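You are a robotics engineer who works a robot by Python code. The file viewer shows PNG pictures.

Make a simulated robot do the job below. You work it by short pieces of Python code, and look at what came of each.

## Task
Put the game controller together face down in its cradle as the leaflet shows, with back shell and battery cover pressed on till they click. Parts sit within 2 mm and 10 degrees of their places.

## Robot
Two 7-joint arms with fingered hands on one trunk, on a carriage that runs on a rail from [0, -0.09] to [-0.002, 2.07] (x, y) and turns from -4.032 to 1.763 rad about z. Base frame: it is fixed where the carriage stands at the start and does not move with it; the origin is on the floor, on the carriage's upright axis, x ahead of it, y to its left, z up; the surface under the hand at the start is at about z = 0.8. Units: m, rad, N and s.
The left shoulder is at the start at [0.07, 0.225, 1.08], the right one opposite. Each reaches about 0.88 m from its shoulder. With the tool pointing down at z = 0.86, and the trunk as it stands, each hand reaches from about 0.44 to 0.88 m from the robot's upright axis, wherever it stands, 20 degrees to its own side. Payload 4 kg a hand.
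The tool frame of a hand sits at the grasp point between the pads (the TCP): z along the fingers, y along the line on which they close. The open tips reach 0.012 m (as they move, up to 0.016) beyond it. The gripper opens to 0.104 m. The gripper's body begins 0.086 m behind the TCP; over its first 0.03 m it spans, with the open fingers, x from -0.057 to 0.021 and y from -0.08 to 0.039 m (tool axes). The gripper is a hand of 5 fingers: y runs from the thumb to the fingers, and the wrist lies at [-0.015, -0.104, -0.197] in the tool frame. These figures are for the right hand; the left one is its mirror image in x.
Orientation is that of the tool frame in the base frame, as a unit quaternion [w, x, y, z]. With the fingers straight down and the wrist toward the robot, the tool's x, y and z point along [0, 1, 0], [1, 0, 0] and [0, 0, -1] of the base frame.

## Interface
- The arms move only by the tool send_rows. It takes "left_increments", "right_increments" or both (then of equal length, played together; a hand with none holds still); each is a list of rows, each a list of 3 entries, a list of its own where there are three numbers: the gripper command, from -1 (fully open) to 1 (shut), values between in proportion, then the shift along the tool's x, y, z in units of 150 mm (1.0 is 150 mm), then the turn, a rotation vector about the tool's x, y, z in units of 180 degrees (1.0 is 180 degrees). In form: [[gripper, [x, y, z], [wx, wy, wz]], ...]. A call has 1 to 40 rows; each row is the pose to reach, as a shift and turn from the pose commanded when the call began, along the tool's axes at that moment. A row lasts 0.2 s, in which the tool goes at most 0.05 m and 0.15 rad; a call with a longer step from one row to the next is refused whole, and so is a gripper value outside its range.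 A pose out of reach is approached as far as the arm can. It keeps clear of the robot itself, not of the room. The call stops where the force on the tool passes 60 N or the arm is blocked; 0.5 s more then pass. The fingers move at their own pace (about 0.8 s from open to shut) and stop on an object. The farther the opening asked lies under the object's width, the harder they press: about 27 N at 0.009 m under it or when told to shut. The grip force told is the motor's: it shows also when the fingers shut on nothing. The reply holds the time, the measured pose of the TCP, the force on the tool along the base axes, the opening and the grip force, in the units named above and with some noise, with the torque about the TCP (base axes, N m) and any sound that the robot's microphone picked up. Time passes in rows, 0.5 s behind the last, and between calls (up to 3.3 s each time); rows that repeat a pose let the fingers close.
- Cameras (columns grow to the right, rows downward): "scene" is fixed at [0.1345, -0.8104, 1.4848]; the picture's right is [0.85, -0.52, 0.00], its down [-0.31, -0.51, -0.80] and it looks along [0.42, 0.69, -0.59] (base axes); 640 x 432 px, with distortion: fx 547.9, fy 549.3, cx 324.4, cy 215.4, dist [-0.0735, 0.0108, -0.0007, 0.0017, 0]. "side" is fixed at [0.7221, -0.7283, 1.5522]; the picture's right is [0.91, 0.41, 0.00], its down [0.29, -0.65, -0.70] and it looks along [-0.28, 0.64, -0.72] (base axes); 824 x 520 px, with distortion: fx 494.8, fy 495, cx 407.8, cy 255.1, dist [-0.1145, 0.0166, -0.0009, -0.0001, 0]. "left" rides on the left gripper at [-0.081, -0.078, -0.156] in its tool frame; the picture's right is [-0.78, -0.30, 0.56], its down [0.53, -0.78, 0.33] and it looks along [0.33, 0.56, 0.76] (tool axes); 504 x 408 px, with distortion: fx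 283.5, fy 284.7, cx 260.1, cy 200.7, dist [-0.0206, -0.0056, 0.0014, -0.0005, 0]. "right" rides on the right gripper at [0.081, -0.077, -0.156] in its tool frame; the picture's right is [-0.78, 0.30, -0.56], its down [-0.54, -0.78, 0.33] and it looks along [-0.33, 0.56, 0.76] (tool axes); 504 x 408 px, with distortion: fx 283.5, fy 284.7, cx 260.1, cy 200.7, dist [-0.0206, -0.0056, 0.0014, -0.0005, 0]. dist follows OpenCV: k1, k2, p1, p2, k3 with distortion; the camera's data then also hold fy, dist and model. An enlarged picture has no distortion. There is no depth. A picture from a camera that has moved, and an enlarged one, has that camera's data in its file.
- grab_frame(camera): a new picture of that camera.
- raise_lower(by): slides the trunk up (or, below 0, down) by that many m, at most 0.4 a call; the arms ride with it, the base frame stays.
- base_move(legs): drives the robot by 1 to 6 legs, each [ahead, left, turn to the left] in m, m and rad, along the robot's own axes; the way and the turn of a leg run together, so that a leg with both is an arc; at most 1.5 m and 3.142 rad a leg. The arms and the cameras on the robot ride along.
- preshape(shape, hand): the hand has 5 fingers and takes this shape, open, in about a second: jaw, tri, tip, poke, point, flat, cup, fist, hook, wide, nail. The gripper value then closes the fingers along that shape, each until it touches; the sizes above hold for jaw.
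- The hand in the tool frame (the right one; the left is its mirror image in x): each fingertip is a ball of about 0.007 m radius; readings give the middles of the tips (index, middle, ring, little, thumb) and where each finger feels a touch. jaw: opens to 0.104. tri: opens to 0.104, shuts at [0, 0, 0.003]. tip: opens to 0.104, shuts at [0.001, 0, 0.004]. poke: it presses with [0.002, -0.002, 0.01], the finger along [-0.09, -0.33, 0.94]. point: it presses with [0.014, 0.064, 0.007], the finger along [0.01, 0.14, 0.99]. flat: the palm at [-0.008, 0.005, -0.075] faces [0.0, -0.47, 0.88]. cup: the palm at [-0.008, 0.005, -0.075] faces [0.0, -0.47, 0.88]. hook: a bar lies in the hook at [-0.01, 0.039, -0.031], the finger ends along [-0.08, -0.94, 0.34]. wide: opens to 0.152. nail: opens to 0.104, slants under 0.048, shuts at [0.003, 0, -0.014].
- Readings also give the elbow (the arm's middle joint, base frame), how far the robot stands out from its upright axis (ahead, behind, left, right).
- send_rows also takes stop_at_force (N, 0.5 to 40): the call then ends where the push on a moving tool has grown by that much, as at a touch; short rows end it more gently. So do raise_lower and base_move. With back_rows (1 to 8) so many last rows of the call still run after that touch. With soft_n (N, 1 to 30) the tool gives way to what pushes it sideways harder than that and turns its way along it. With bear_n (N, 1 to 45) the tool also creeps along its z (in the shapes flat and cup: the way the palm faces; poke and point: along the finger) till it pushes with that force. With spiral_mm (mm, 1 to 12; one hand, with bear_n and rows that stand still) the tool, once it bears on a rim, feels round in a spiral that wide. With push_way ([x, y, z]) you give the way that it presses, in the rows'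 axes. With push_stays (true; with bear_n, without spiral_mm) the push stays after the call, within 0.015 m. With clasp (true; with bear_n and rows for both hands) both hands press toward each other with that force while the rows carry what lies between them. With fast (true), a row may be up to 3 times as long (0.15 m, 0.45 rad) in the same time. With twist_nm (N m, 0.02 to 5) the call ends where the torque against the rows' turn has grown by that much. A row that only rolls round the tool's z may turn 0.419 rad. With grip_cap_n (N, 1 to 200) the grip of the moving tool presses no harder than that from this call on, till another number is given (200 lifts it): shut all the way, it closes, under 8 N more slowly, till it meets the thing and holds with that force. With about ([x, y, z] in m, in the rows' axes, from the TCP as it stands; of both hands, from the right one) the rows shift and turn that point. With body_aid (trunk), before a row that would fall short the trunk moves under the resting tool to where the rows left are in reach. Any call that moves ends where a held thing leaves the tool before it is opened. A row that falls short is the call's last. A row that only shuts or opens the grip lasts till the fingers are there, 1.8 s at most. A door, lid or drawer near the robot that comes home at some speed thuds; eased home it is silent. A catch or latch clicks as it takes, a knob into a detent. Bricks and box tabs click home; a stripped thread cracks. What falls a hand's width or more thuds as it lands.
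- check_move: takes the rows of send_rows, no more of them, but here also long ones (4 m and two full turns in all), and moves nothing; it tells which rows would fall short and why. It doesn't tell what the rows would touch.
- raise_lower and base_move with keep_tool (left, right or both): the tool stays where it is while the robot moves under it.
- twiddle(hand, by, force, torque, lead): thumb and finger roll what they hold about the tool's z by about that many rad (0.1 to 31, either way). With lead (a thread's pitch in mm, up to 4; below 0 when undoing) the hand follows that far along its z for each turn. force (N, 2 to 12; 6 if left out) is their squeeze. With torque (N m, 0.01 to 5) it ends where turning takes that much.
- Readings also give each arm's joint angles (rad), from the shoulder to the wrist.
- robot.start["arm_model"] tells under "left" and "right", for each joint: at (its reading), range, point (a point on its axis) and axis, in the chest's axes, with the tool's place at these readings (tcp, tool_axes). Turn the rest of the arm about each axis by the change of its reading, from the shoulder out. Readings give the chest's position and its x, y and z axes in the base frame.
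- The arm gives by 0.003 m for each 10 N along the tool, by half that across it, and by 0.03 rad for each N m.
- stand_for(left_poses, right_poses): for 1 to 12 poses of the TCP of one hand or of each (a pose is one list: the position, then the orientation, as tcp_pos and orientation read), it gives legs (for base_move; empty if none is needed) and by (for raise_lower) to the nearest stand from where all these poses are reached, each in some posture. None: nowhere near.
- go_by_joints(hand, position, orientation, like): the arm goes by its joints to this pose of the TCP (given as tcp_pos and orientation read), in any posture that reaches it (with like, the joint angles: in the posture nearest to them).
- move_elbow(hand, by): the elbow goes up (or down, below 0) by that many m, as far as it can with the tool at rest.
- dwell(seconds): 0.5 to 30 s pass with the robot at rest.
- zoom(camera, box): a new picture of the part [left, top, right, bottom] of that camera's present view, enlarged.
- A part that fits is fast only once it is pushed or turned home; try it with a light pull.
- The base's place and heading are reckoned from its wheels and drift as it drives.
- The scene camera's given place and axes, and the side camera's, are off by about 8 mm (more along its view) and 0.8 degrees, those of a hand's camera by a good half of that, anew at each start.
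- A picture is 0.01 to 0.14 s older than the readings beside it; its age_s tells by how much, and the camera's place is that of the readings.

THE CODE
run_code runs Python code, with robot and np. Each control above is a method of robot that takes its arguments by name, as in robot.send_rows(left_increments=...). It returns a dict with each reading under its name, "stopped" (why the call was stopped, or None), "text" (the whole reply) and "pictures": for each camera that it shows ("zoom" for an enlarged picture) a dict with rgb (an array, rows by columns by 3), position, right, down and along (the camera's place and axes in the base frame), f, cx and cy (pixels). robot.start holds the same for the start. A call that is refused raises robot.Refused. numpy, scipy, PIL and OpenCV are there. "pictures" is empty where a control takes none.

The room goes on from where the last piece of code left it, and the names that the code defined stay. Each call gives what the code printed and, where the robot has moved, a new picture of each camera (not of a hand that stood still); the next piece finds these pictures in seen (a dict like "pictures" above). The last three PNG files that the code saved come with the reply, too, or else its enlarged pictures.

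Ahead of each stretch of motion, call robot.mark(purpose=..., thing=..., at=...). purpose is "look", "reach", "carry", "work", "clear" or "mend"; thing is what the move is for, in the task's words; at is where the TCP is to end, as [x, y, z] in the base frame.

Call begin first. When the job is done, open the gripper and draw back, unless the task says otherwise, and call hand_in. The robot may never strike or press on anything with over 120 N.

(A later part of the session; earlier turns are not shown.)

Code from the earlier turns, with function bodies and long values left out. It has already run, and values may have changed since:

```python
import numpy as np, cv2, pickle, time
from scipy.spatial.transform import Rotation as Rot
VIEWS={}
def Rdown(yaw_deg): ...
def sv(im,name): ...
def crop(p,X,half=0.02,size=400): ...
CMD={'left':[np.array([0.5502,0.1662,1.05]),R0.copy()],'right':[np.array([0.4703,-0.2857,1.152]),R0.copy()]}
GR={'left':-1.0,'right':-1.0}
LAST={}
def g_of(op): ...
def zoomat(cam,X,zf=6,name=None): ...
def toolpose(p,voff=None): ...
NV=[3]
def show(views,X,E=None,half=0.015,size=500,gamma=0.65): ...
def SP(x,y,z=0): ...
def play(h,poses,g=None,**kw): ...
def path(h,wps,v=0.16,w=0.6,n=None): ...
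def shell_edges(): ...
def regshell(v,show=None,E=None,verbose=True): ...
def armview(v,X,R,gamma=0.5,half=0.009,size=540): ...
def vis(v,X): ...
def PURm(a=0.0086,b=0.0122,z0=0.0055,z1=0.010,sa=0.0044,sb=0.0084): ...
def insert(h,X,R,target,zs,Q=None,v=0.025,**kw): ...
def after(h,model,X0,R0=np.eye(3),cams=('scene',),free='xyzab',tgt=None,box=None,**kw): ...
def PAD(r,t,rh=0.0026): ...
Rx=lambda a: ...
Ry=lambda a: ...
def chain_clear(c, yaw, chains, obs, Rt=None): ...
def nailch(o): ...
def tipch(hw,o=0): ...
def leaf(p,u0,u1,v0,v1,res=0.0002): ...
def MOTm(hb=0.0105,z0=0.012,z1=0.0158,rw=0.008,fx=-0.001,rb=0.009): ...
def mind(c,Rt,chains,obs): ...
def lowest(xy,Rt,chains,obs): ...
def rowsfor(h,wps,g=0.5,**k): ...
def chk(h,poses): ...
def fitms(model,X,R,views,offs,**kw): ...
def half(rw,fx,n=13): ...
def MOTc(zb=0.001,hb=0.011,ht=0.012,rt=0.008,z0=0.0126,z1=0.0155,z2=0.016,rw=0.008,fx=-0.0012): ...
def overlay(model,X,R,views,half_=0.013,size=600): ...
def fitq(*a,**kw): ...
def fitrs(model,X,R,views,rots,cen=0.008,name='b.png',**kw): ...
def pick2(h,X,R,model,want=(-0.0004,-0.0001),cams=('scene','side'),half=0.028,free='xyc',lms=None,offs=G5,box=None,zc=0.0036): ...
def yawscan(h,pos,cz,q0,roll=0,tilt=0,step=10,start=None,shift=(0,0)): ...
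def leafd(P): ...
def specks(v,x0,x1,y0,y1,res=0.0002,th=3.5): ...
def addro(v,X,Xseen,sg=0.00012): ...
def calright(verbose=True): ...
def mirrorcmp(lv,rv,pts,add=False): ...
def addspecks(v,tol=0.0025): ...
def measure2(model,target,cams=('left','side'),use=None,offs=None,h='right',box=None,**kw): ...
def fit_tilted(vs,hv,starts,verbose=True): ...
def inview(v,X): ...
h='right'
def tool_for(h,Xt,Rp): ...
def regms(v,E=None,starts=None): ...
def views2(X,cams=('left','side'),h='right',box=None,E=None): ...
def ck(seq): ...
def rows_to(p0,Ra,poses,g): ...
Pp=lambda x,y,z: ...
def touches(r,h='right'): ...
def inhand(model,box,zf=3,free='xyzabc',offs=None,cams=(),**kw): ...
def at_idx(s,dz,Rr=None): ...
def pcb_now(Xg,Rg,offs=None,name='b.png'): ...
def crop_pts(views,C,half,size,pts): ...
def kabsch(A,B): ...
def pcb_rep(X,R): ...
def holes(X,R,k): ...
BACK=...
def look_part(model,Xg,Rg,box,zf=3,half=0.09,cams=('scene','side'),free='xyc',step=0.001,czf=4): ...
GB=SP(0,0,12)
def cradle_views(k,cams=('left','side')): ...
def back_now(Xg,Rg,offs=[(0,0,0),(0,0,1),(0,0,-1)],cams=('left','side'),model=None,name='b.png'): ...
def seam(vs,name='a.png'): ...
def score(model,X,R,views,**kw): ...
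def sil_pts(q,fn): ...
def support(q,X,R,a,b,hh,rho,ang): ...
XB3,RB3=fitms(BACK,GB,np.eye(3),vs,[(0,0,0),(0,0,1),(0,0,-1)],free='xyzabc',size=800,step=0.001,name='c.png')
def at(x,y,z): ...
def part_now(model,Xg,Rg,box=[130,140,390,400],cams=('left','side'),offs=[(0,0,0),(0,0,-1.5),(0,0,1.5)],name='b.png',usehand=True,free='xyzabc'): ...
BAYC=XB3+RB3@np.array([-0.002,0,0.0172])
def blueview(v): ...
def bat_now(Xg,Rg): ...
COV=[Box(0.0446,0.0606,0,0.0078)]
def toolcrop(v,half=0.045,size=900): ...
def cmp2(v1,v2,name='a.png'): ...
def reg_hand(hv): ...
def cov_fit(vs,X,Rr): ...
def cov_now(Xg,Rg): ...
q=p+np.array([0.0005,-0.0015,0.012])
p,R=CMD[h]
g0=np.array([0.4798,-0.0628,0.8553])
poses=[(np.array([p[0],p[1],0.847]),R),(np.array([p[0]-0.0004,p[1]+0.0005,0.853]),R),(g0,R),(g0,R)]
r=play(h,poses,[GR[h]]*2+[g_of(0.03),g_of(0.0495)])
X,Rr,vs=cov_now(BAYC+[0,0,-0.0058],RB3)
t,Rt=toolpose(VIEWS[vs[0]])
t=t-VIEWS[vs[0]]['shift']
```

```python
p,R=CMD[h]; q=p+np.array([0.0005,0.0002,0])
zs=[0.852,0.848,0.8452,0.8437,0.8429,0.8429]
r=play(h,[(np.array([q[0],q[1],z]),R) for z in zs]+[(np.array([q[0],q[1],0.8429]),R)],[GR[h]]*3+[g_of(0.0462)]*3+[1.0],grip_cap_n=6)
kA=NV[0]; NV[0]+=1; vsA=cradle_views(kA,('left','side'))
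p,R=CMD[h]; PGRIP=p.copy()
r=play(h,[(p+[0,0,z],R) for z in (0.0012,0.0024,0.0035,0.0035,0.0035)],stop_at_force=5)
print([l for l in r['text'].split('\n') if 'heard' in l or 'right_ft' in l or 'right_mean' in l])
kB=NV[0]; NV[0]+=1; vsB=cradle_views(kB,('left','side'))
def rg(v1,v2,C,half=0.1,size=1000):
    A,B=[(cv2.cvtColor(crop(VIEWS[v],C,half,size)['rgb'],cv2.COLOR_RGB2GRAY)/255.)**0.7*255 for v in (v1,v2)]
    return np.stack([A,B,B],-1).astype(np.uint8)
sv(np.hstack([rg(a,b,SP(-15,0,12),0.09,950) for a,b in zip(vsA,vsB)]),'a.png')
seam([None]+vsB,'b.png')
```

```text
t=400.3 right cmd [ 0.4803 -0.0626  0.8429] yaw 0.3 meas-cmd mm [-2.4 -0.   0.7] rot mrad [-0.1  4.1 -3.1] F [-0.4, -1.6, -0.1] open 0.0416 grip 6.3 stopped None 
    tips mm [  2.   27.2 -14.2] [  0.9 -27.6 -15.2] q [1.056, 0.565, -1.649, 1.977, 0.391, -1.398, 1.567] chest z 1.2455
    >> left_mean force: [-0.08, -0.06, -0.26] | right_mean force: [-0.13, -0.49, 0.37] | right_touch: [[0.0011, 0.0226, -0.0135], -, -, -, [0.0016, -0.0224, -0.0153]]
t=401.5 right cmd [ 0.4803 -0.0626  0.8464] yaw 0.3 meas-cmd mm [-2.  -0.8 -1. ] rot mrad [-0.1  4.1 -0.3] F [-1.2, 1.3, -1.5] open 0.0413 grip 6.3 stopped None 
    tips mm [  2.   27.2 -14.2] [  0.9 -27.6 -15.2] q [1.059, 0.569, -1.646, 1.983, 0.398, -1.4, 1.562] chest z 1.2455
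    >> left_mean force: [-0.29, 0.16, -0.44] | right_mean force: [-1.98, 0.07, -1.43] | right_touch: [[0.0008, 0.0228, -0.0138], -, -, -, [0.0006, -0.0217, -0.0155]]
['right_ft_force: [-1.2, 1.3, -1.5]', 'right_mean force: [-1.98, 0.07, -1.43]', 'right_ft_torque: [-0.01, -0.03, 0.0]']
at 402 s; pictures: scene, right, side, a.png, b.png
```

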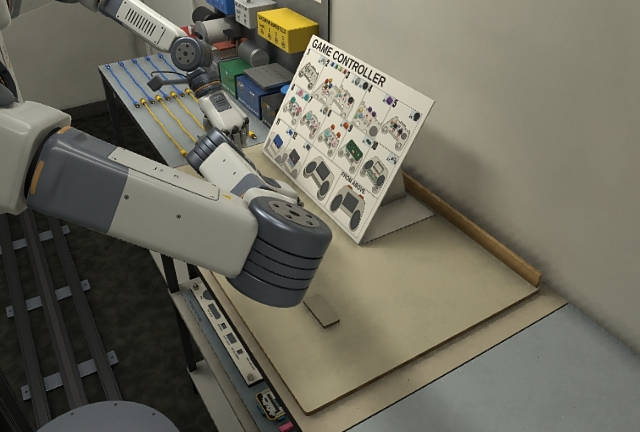

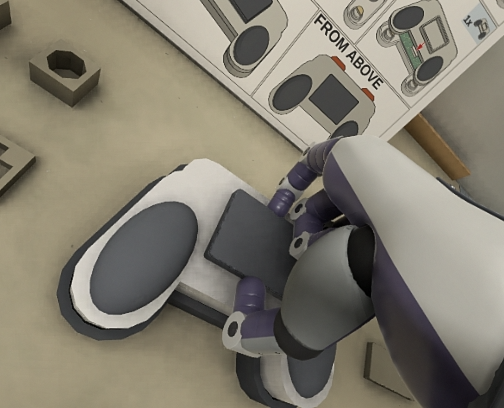

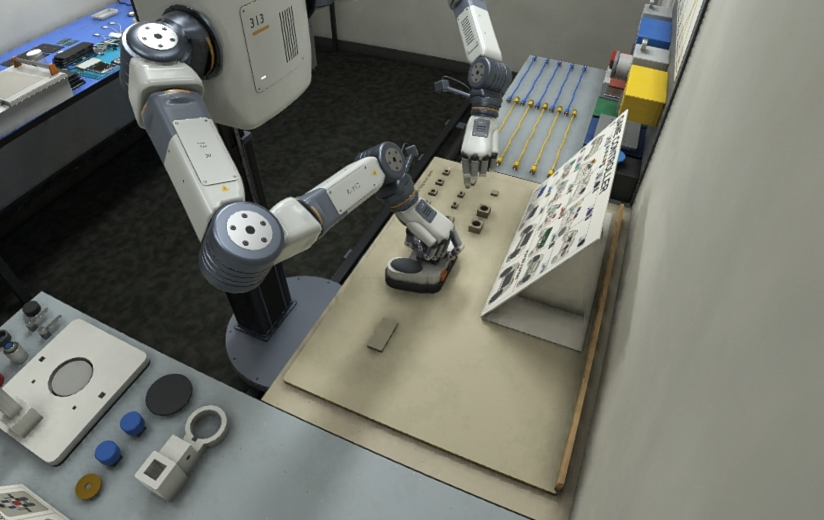

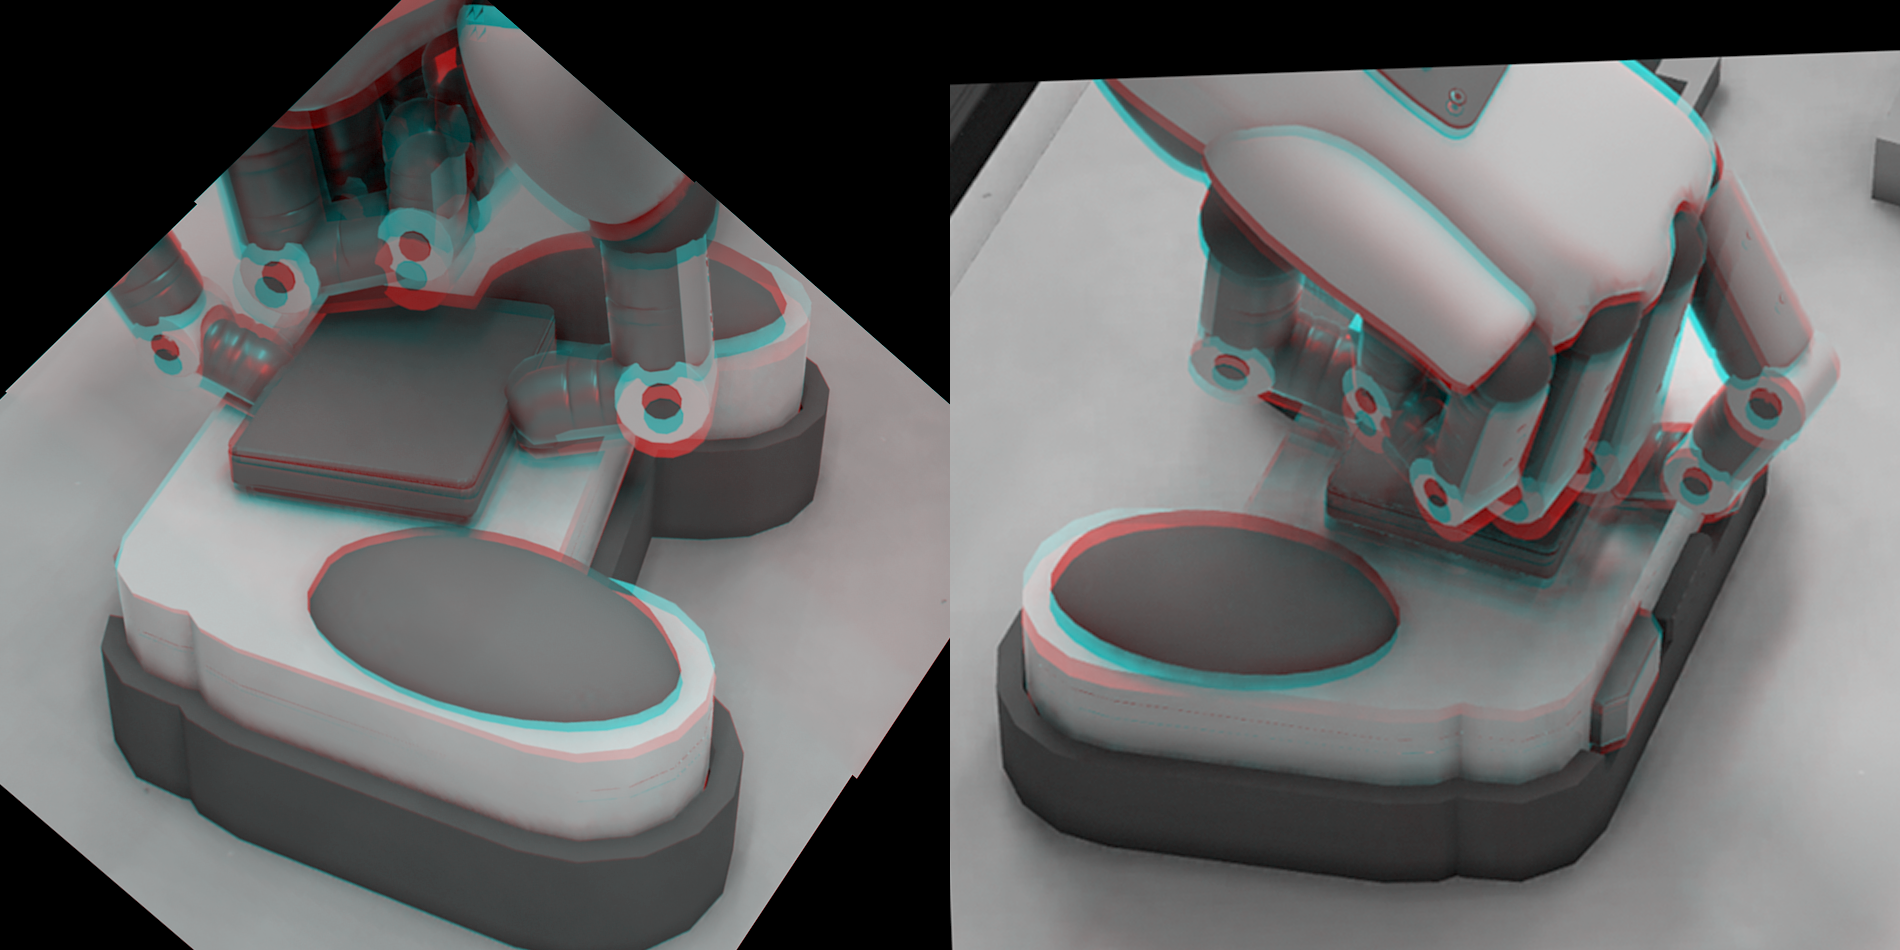

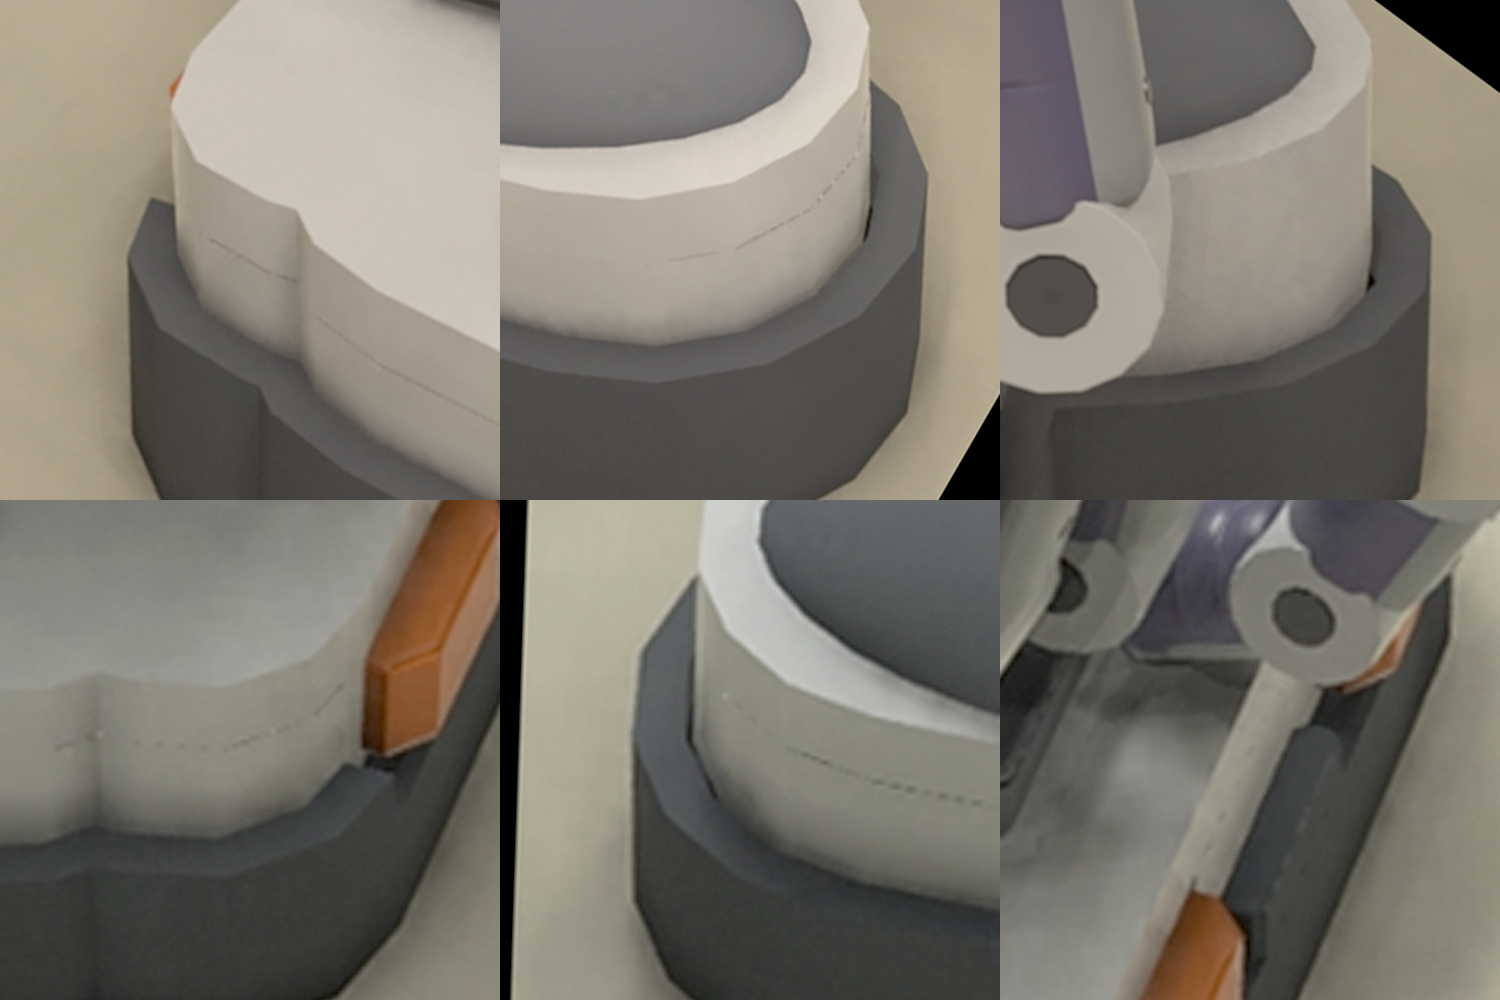

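```python
p,R=CMD[h]
robot.mark(purpose='carry',thing='game controller (back into its cradle)',at=[float(x) for x in PGRIP])
r=play(h,[(PGRIP+[-0.0003,0,z],R) for z in (0.002,0.0006,-0.0003,-0.0003)])
p,R=CMD[h]
robot.mark(purpose='clear',thing='battery cover',at=[0.455,-0.25,0.95])
r=play(h,[(p,R)],[g_of(0.0485)])
kC=NV[0]; NV[0]+=1; vsC=cradle_views(kC,('left','side'))
sv(np.hstack([rg(a,b,SP(-15,0,12),0.09,950) for a,b in zip(vsA,vsC)]),'a.png')
```

```text
t=402.4 right cmd [ 0.48   -0.0626  0.8426] yaw 0.3 meas-cmd mm [-2.5 -1.2  0. ] rot mrad [-2.9  1.3 -3.1] F [-2.5, 0.4, 0.3] open 0.0412 grip 5.3 stopped None 
    tips mm [  2.5  27.5 -14.2] [  0.9 -27.6 -15.2] q [1.054, 0.569, -1.648, 1.977, 0.389, -1.395, 1.564] chest z 1.2455
    >> right_touch: [[0.0019, 0.0228, -0.0142], -, -, -, [0.0007, -0.0217, -0.0152]]
t=403.4 right cmd [ 0.48   -0.0626  0.8426] yaw 0.3 meas-cmd mm [-0.8 -1.8  0.6] rot mrad [-2.9  1.3 -3.1] F [-0.2, 0.5, 0.6] open 0.0485 grip 0.1 stopped None 
    tips mm [  1.1  30.4 -14.1] [  1.5 -31.2 -13.8] q [1.054, 0.569, -1.646, 1.976, 0.393, -1.395, 1.562] chest z 1.2455
    >> left_mean force: [0.07, 0.15, -0.33] | right_mean force: [-1.26, 0.1, 0.06]
at 403 s; pictures: scene, right, side, a.png
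```

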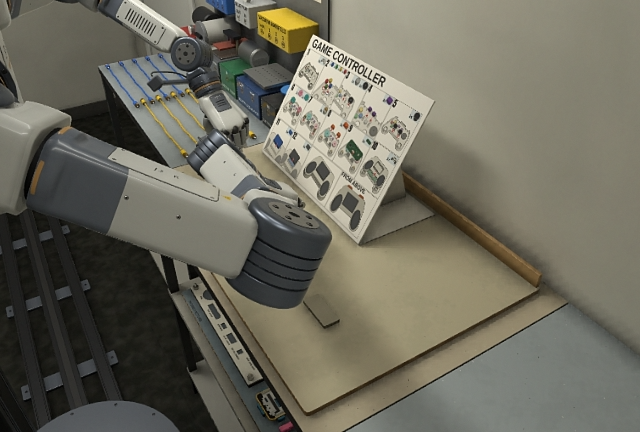

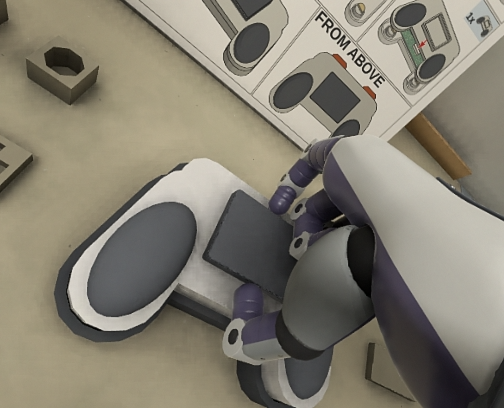

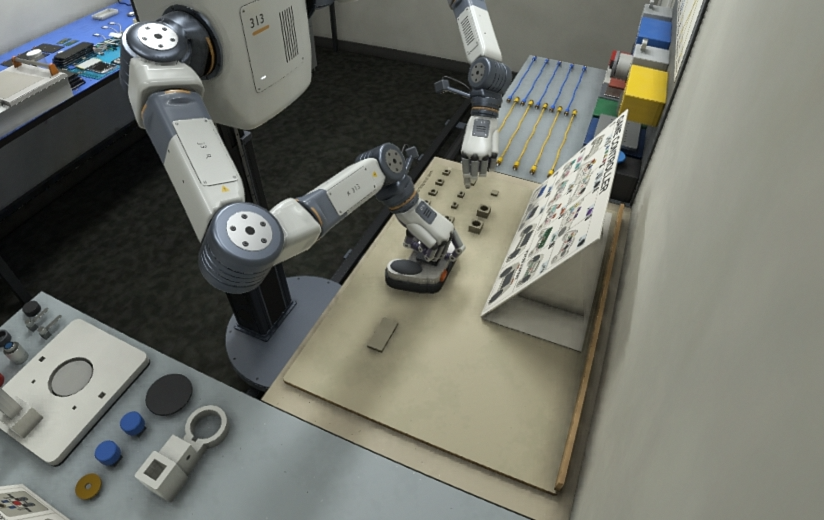

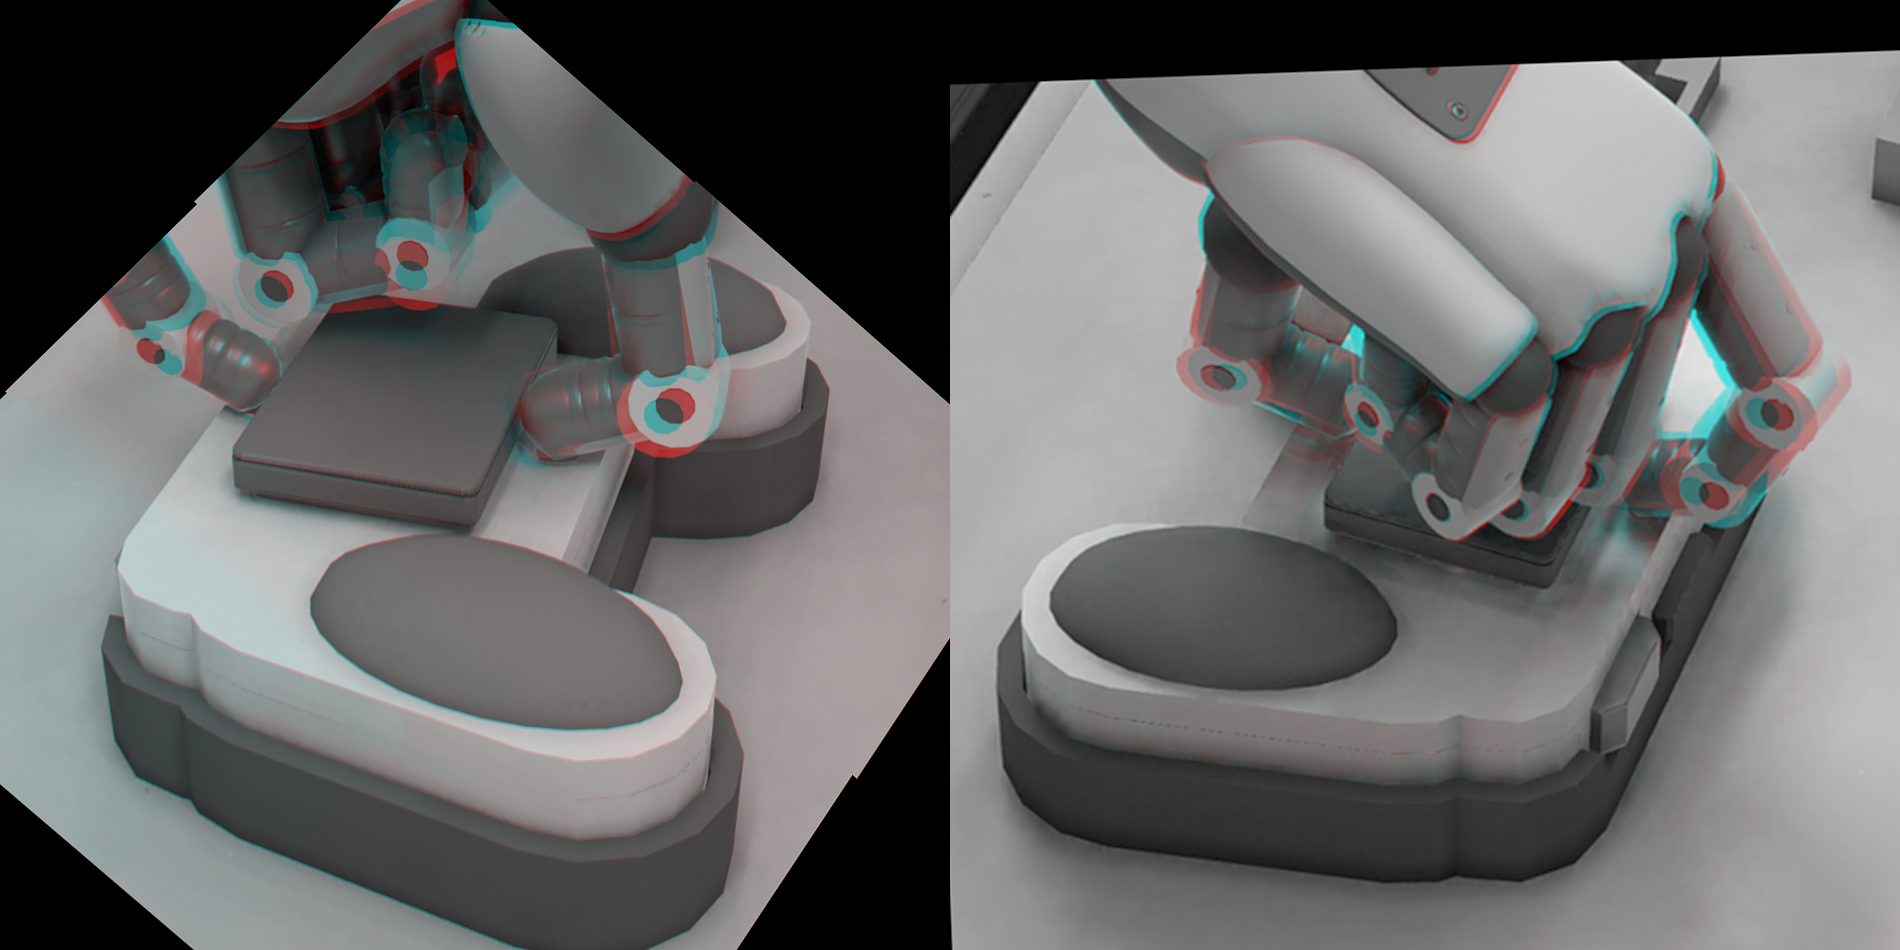

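```python
p,R=CMD[h]
W=[(p+[0.0003,0,0.016],R,0.45),(p+[-0.002,-0.012,0.05],R),(np.array([0.455,-0.25,0.95]),Rdown(-10))]
poses=path(h,W,v=0.18); N=len(poses)
g=[g_of(0.0485)+(-1-g_of(0.0485))*float(np.clip((i-2)/(N-5),0,1)) for i in range(N)]
rowsR=rows_to(*CMD[h],poses,g)
rowsL=[[float(0.5+(-1.5)*np.clip((i-2)/(N-5),0,1)),[0,0,0],[0,0,0]] for i in range(N)]
c=robot.check_move(right_increments=rowsR); print(c['text'].split('\n')[0])
if 'every row is in reach' in c['text']:
    r=robot.send_rows(right_increments=rowsR,left_increments=rowsL); CMD[h]=[np.array(poses[-1][0]),poses[-1][1]]; GR[h]=-1; GR['left']=-1; LAST['r']=r
    print(r['stopped'],r['right_tcp_pos'],r['right_opening'],r['left_opening'],[l for l in r['text'].split('\n') if 'heard' in l])
    k=NV[0]; NV[0]+=1; vs=cradle_views(k,('left','side'))
    zoomat('scene',SP(-15,0,12),3,'sceneEnd')
    XB4,RB4=fitms(BACK[:1],XB3,RB3,vs,[(0,0,0),(0,0,1),(0,0,-1)],free='xyzabc',size=800,step=0.001,name=None)
    print('back shell - target mm',((XB4-GB)*1e3).round(2),Rot.from_matrix(RB4).as_euler('xyz',degrees=True).round(2))
    XC4,RC4=fitms(COV,BAYC+[0,0,-0.006],RB3,vs,[(0,0,0),(0,0,1),(0,0,-1)],free='xyzabc',size=700,step=0.001,name='b.png')
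    print('cover - bay top mm',((XC4-(XB4+RB4@np.array([-0.002,0,0.0172])))*1e3).round(2),Rot.from_matrix(RB4.T@RC4).as_euler('xyz',degrees=True).round(2))
    sv(show(vs+['sceneEnd'],SP(-15,0,12),half=0.1,size=650),'a.png')
```

```text
every row is in reach
None [0.4541, -0.253, 0.9504] 0.1021 0.1021 []
[(1.97, [0.1, 0.4, -0.5]), (1.97, [0.1, 0.4, -0.5]), (1.97, [0.1, 0.5, -0.5])]
fit X [ 0.4801 -0.0631  0.8392] axis [0.001 0.002 1.   ] tilt 0.1 yaw 0.2 scores [(474, 1.21), (474, 2.72)]
back shell - target mm [ 0.19  0.62 -0.55] [-0.09  0.06  0.22]
[(2.15, [0.0, 0.5, -0.3]), (2.14, [0.0, 0.5, -0.3]), (2.04, [0.2, 0.5, -0.2])]
fit X [ 0.4781 -0.0631  0.8506] axis [0.003 0.005 1.   ] tilt 0.3 yaw 0.4 scores [(333, 1.64), (333, 2.64)]
cover - bay top mm [-0.06  0.07 -5.83] [-0.2   0.13  0.15]
at 406 s; pictures: scene, right, left, side, b.png, a.png
```

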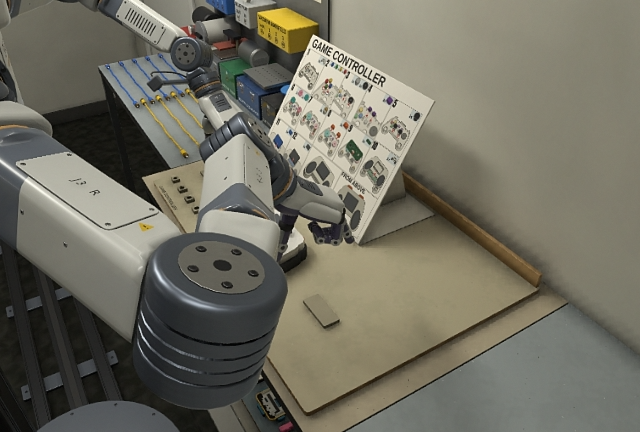

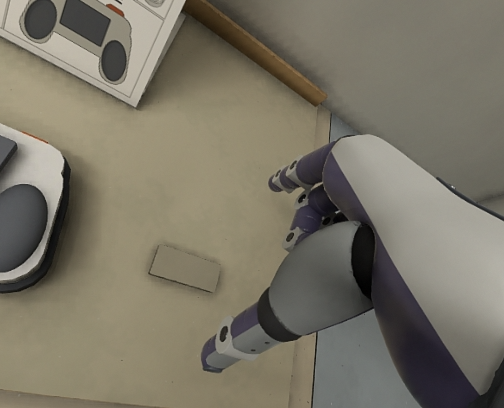

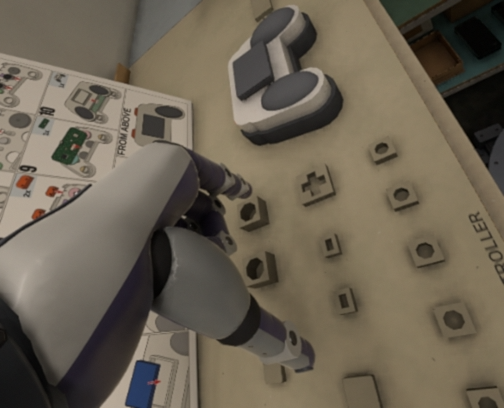

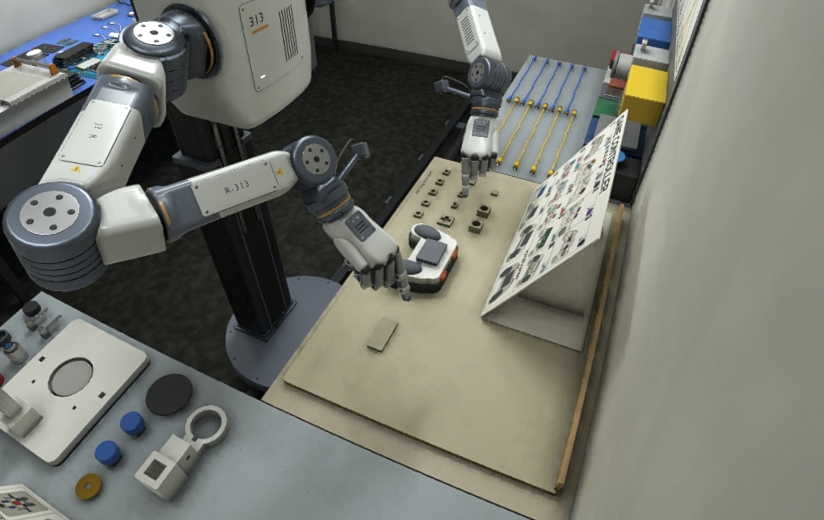

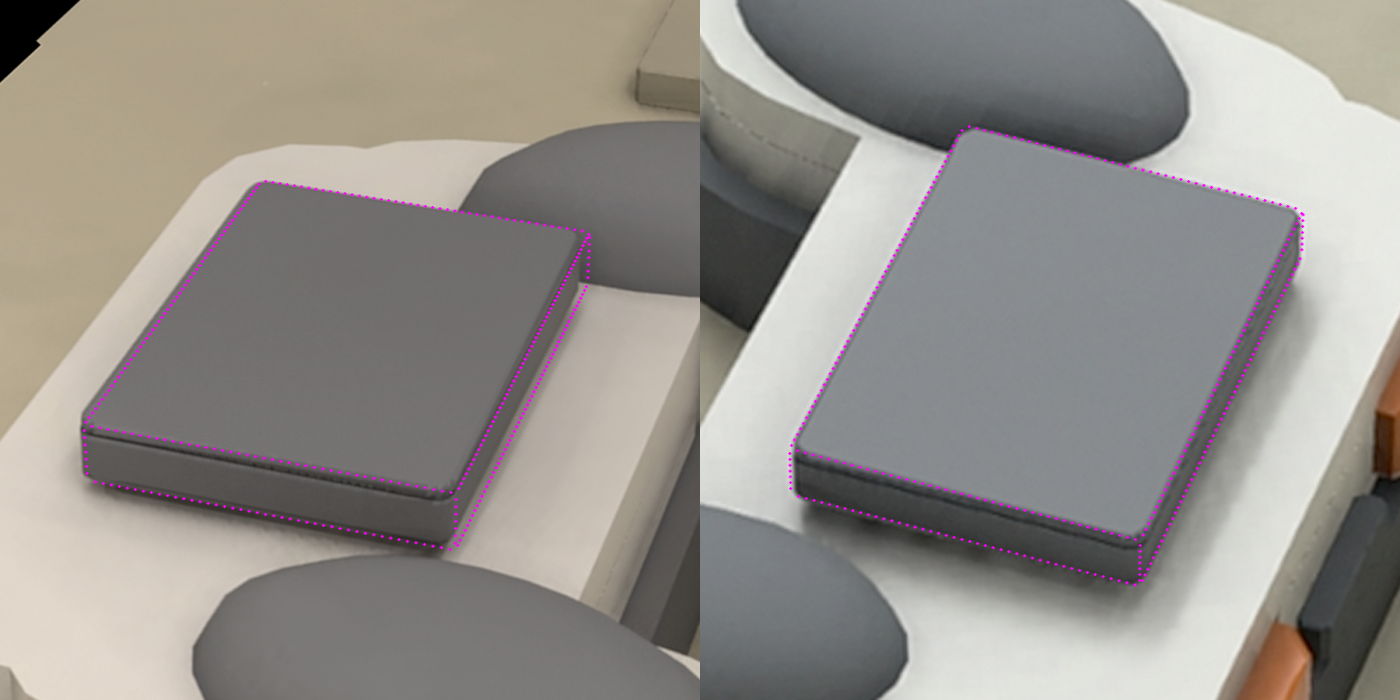

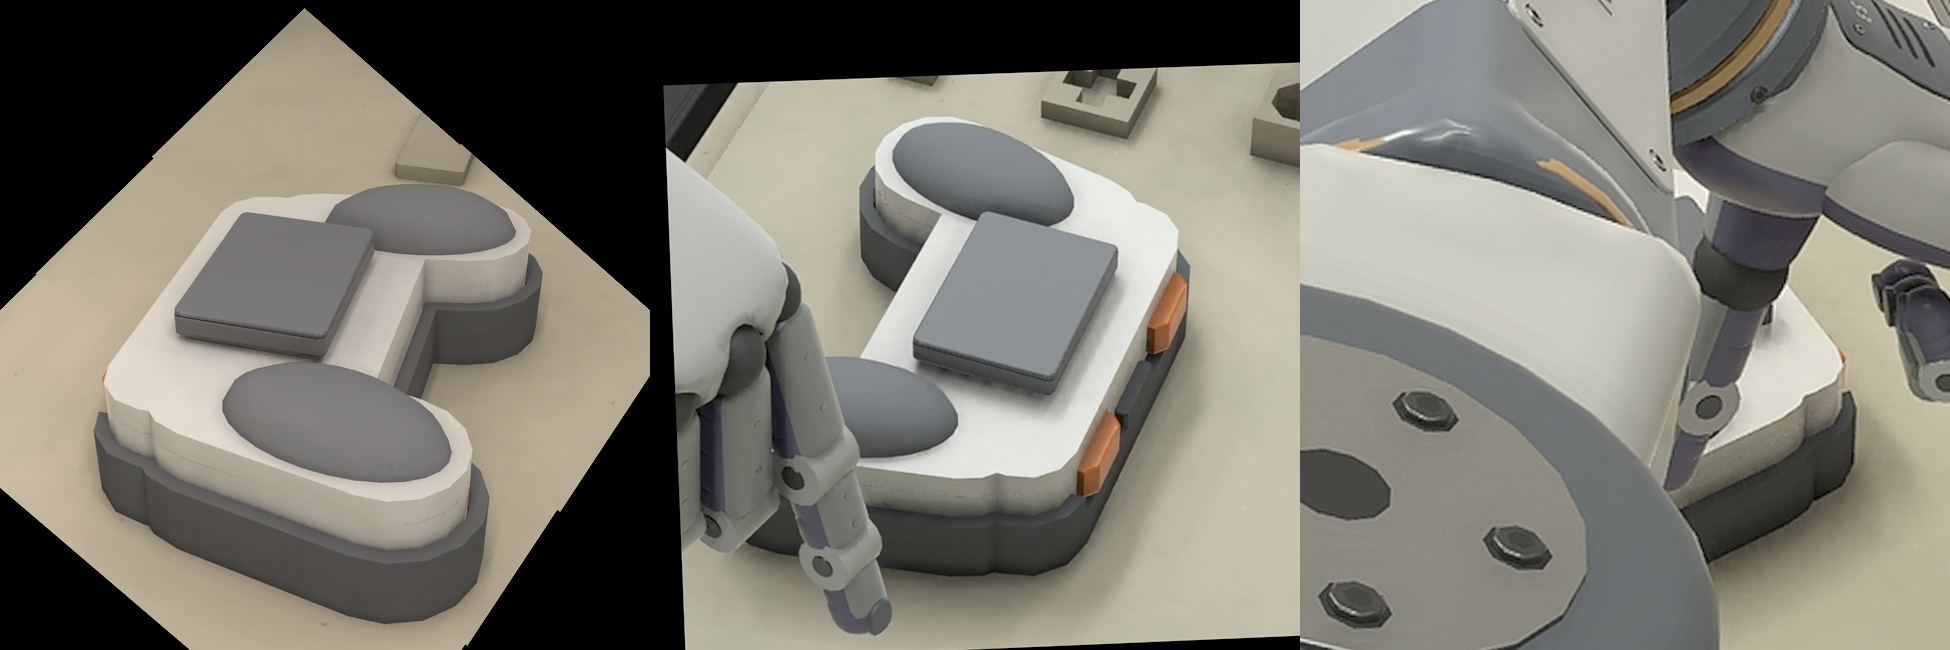

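Request:
hand_in()

```text
Handed in.
```

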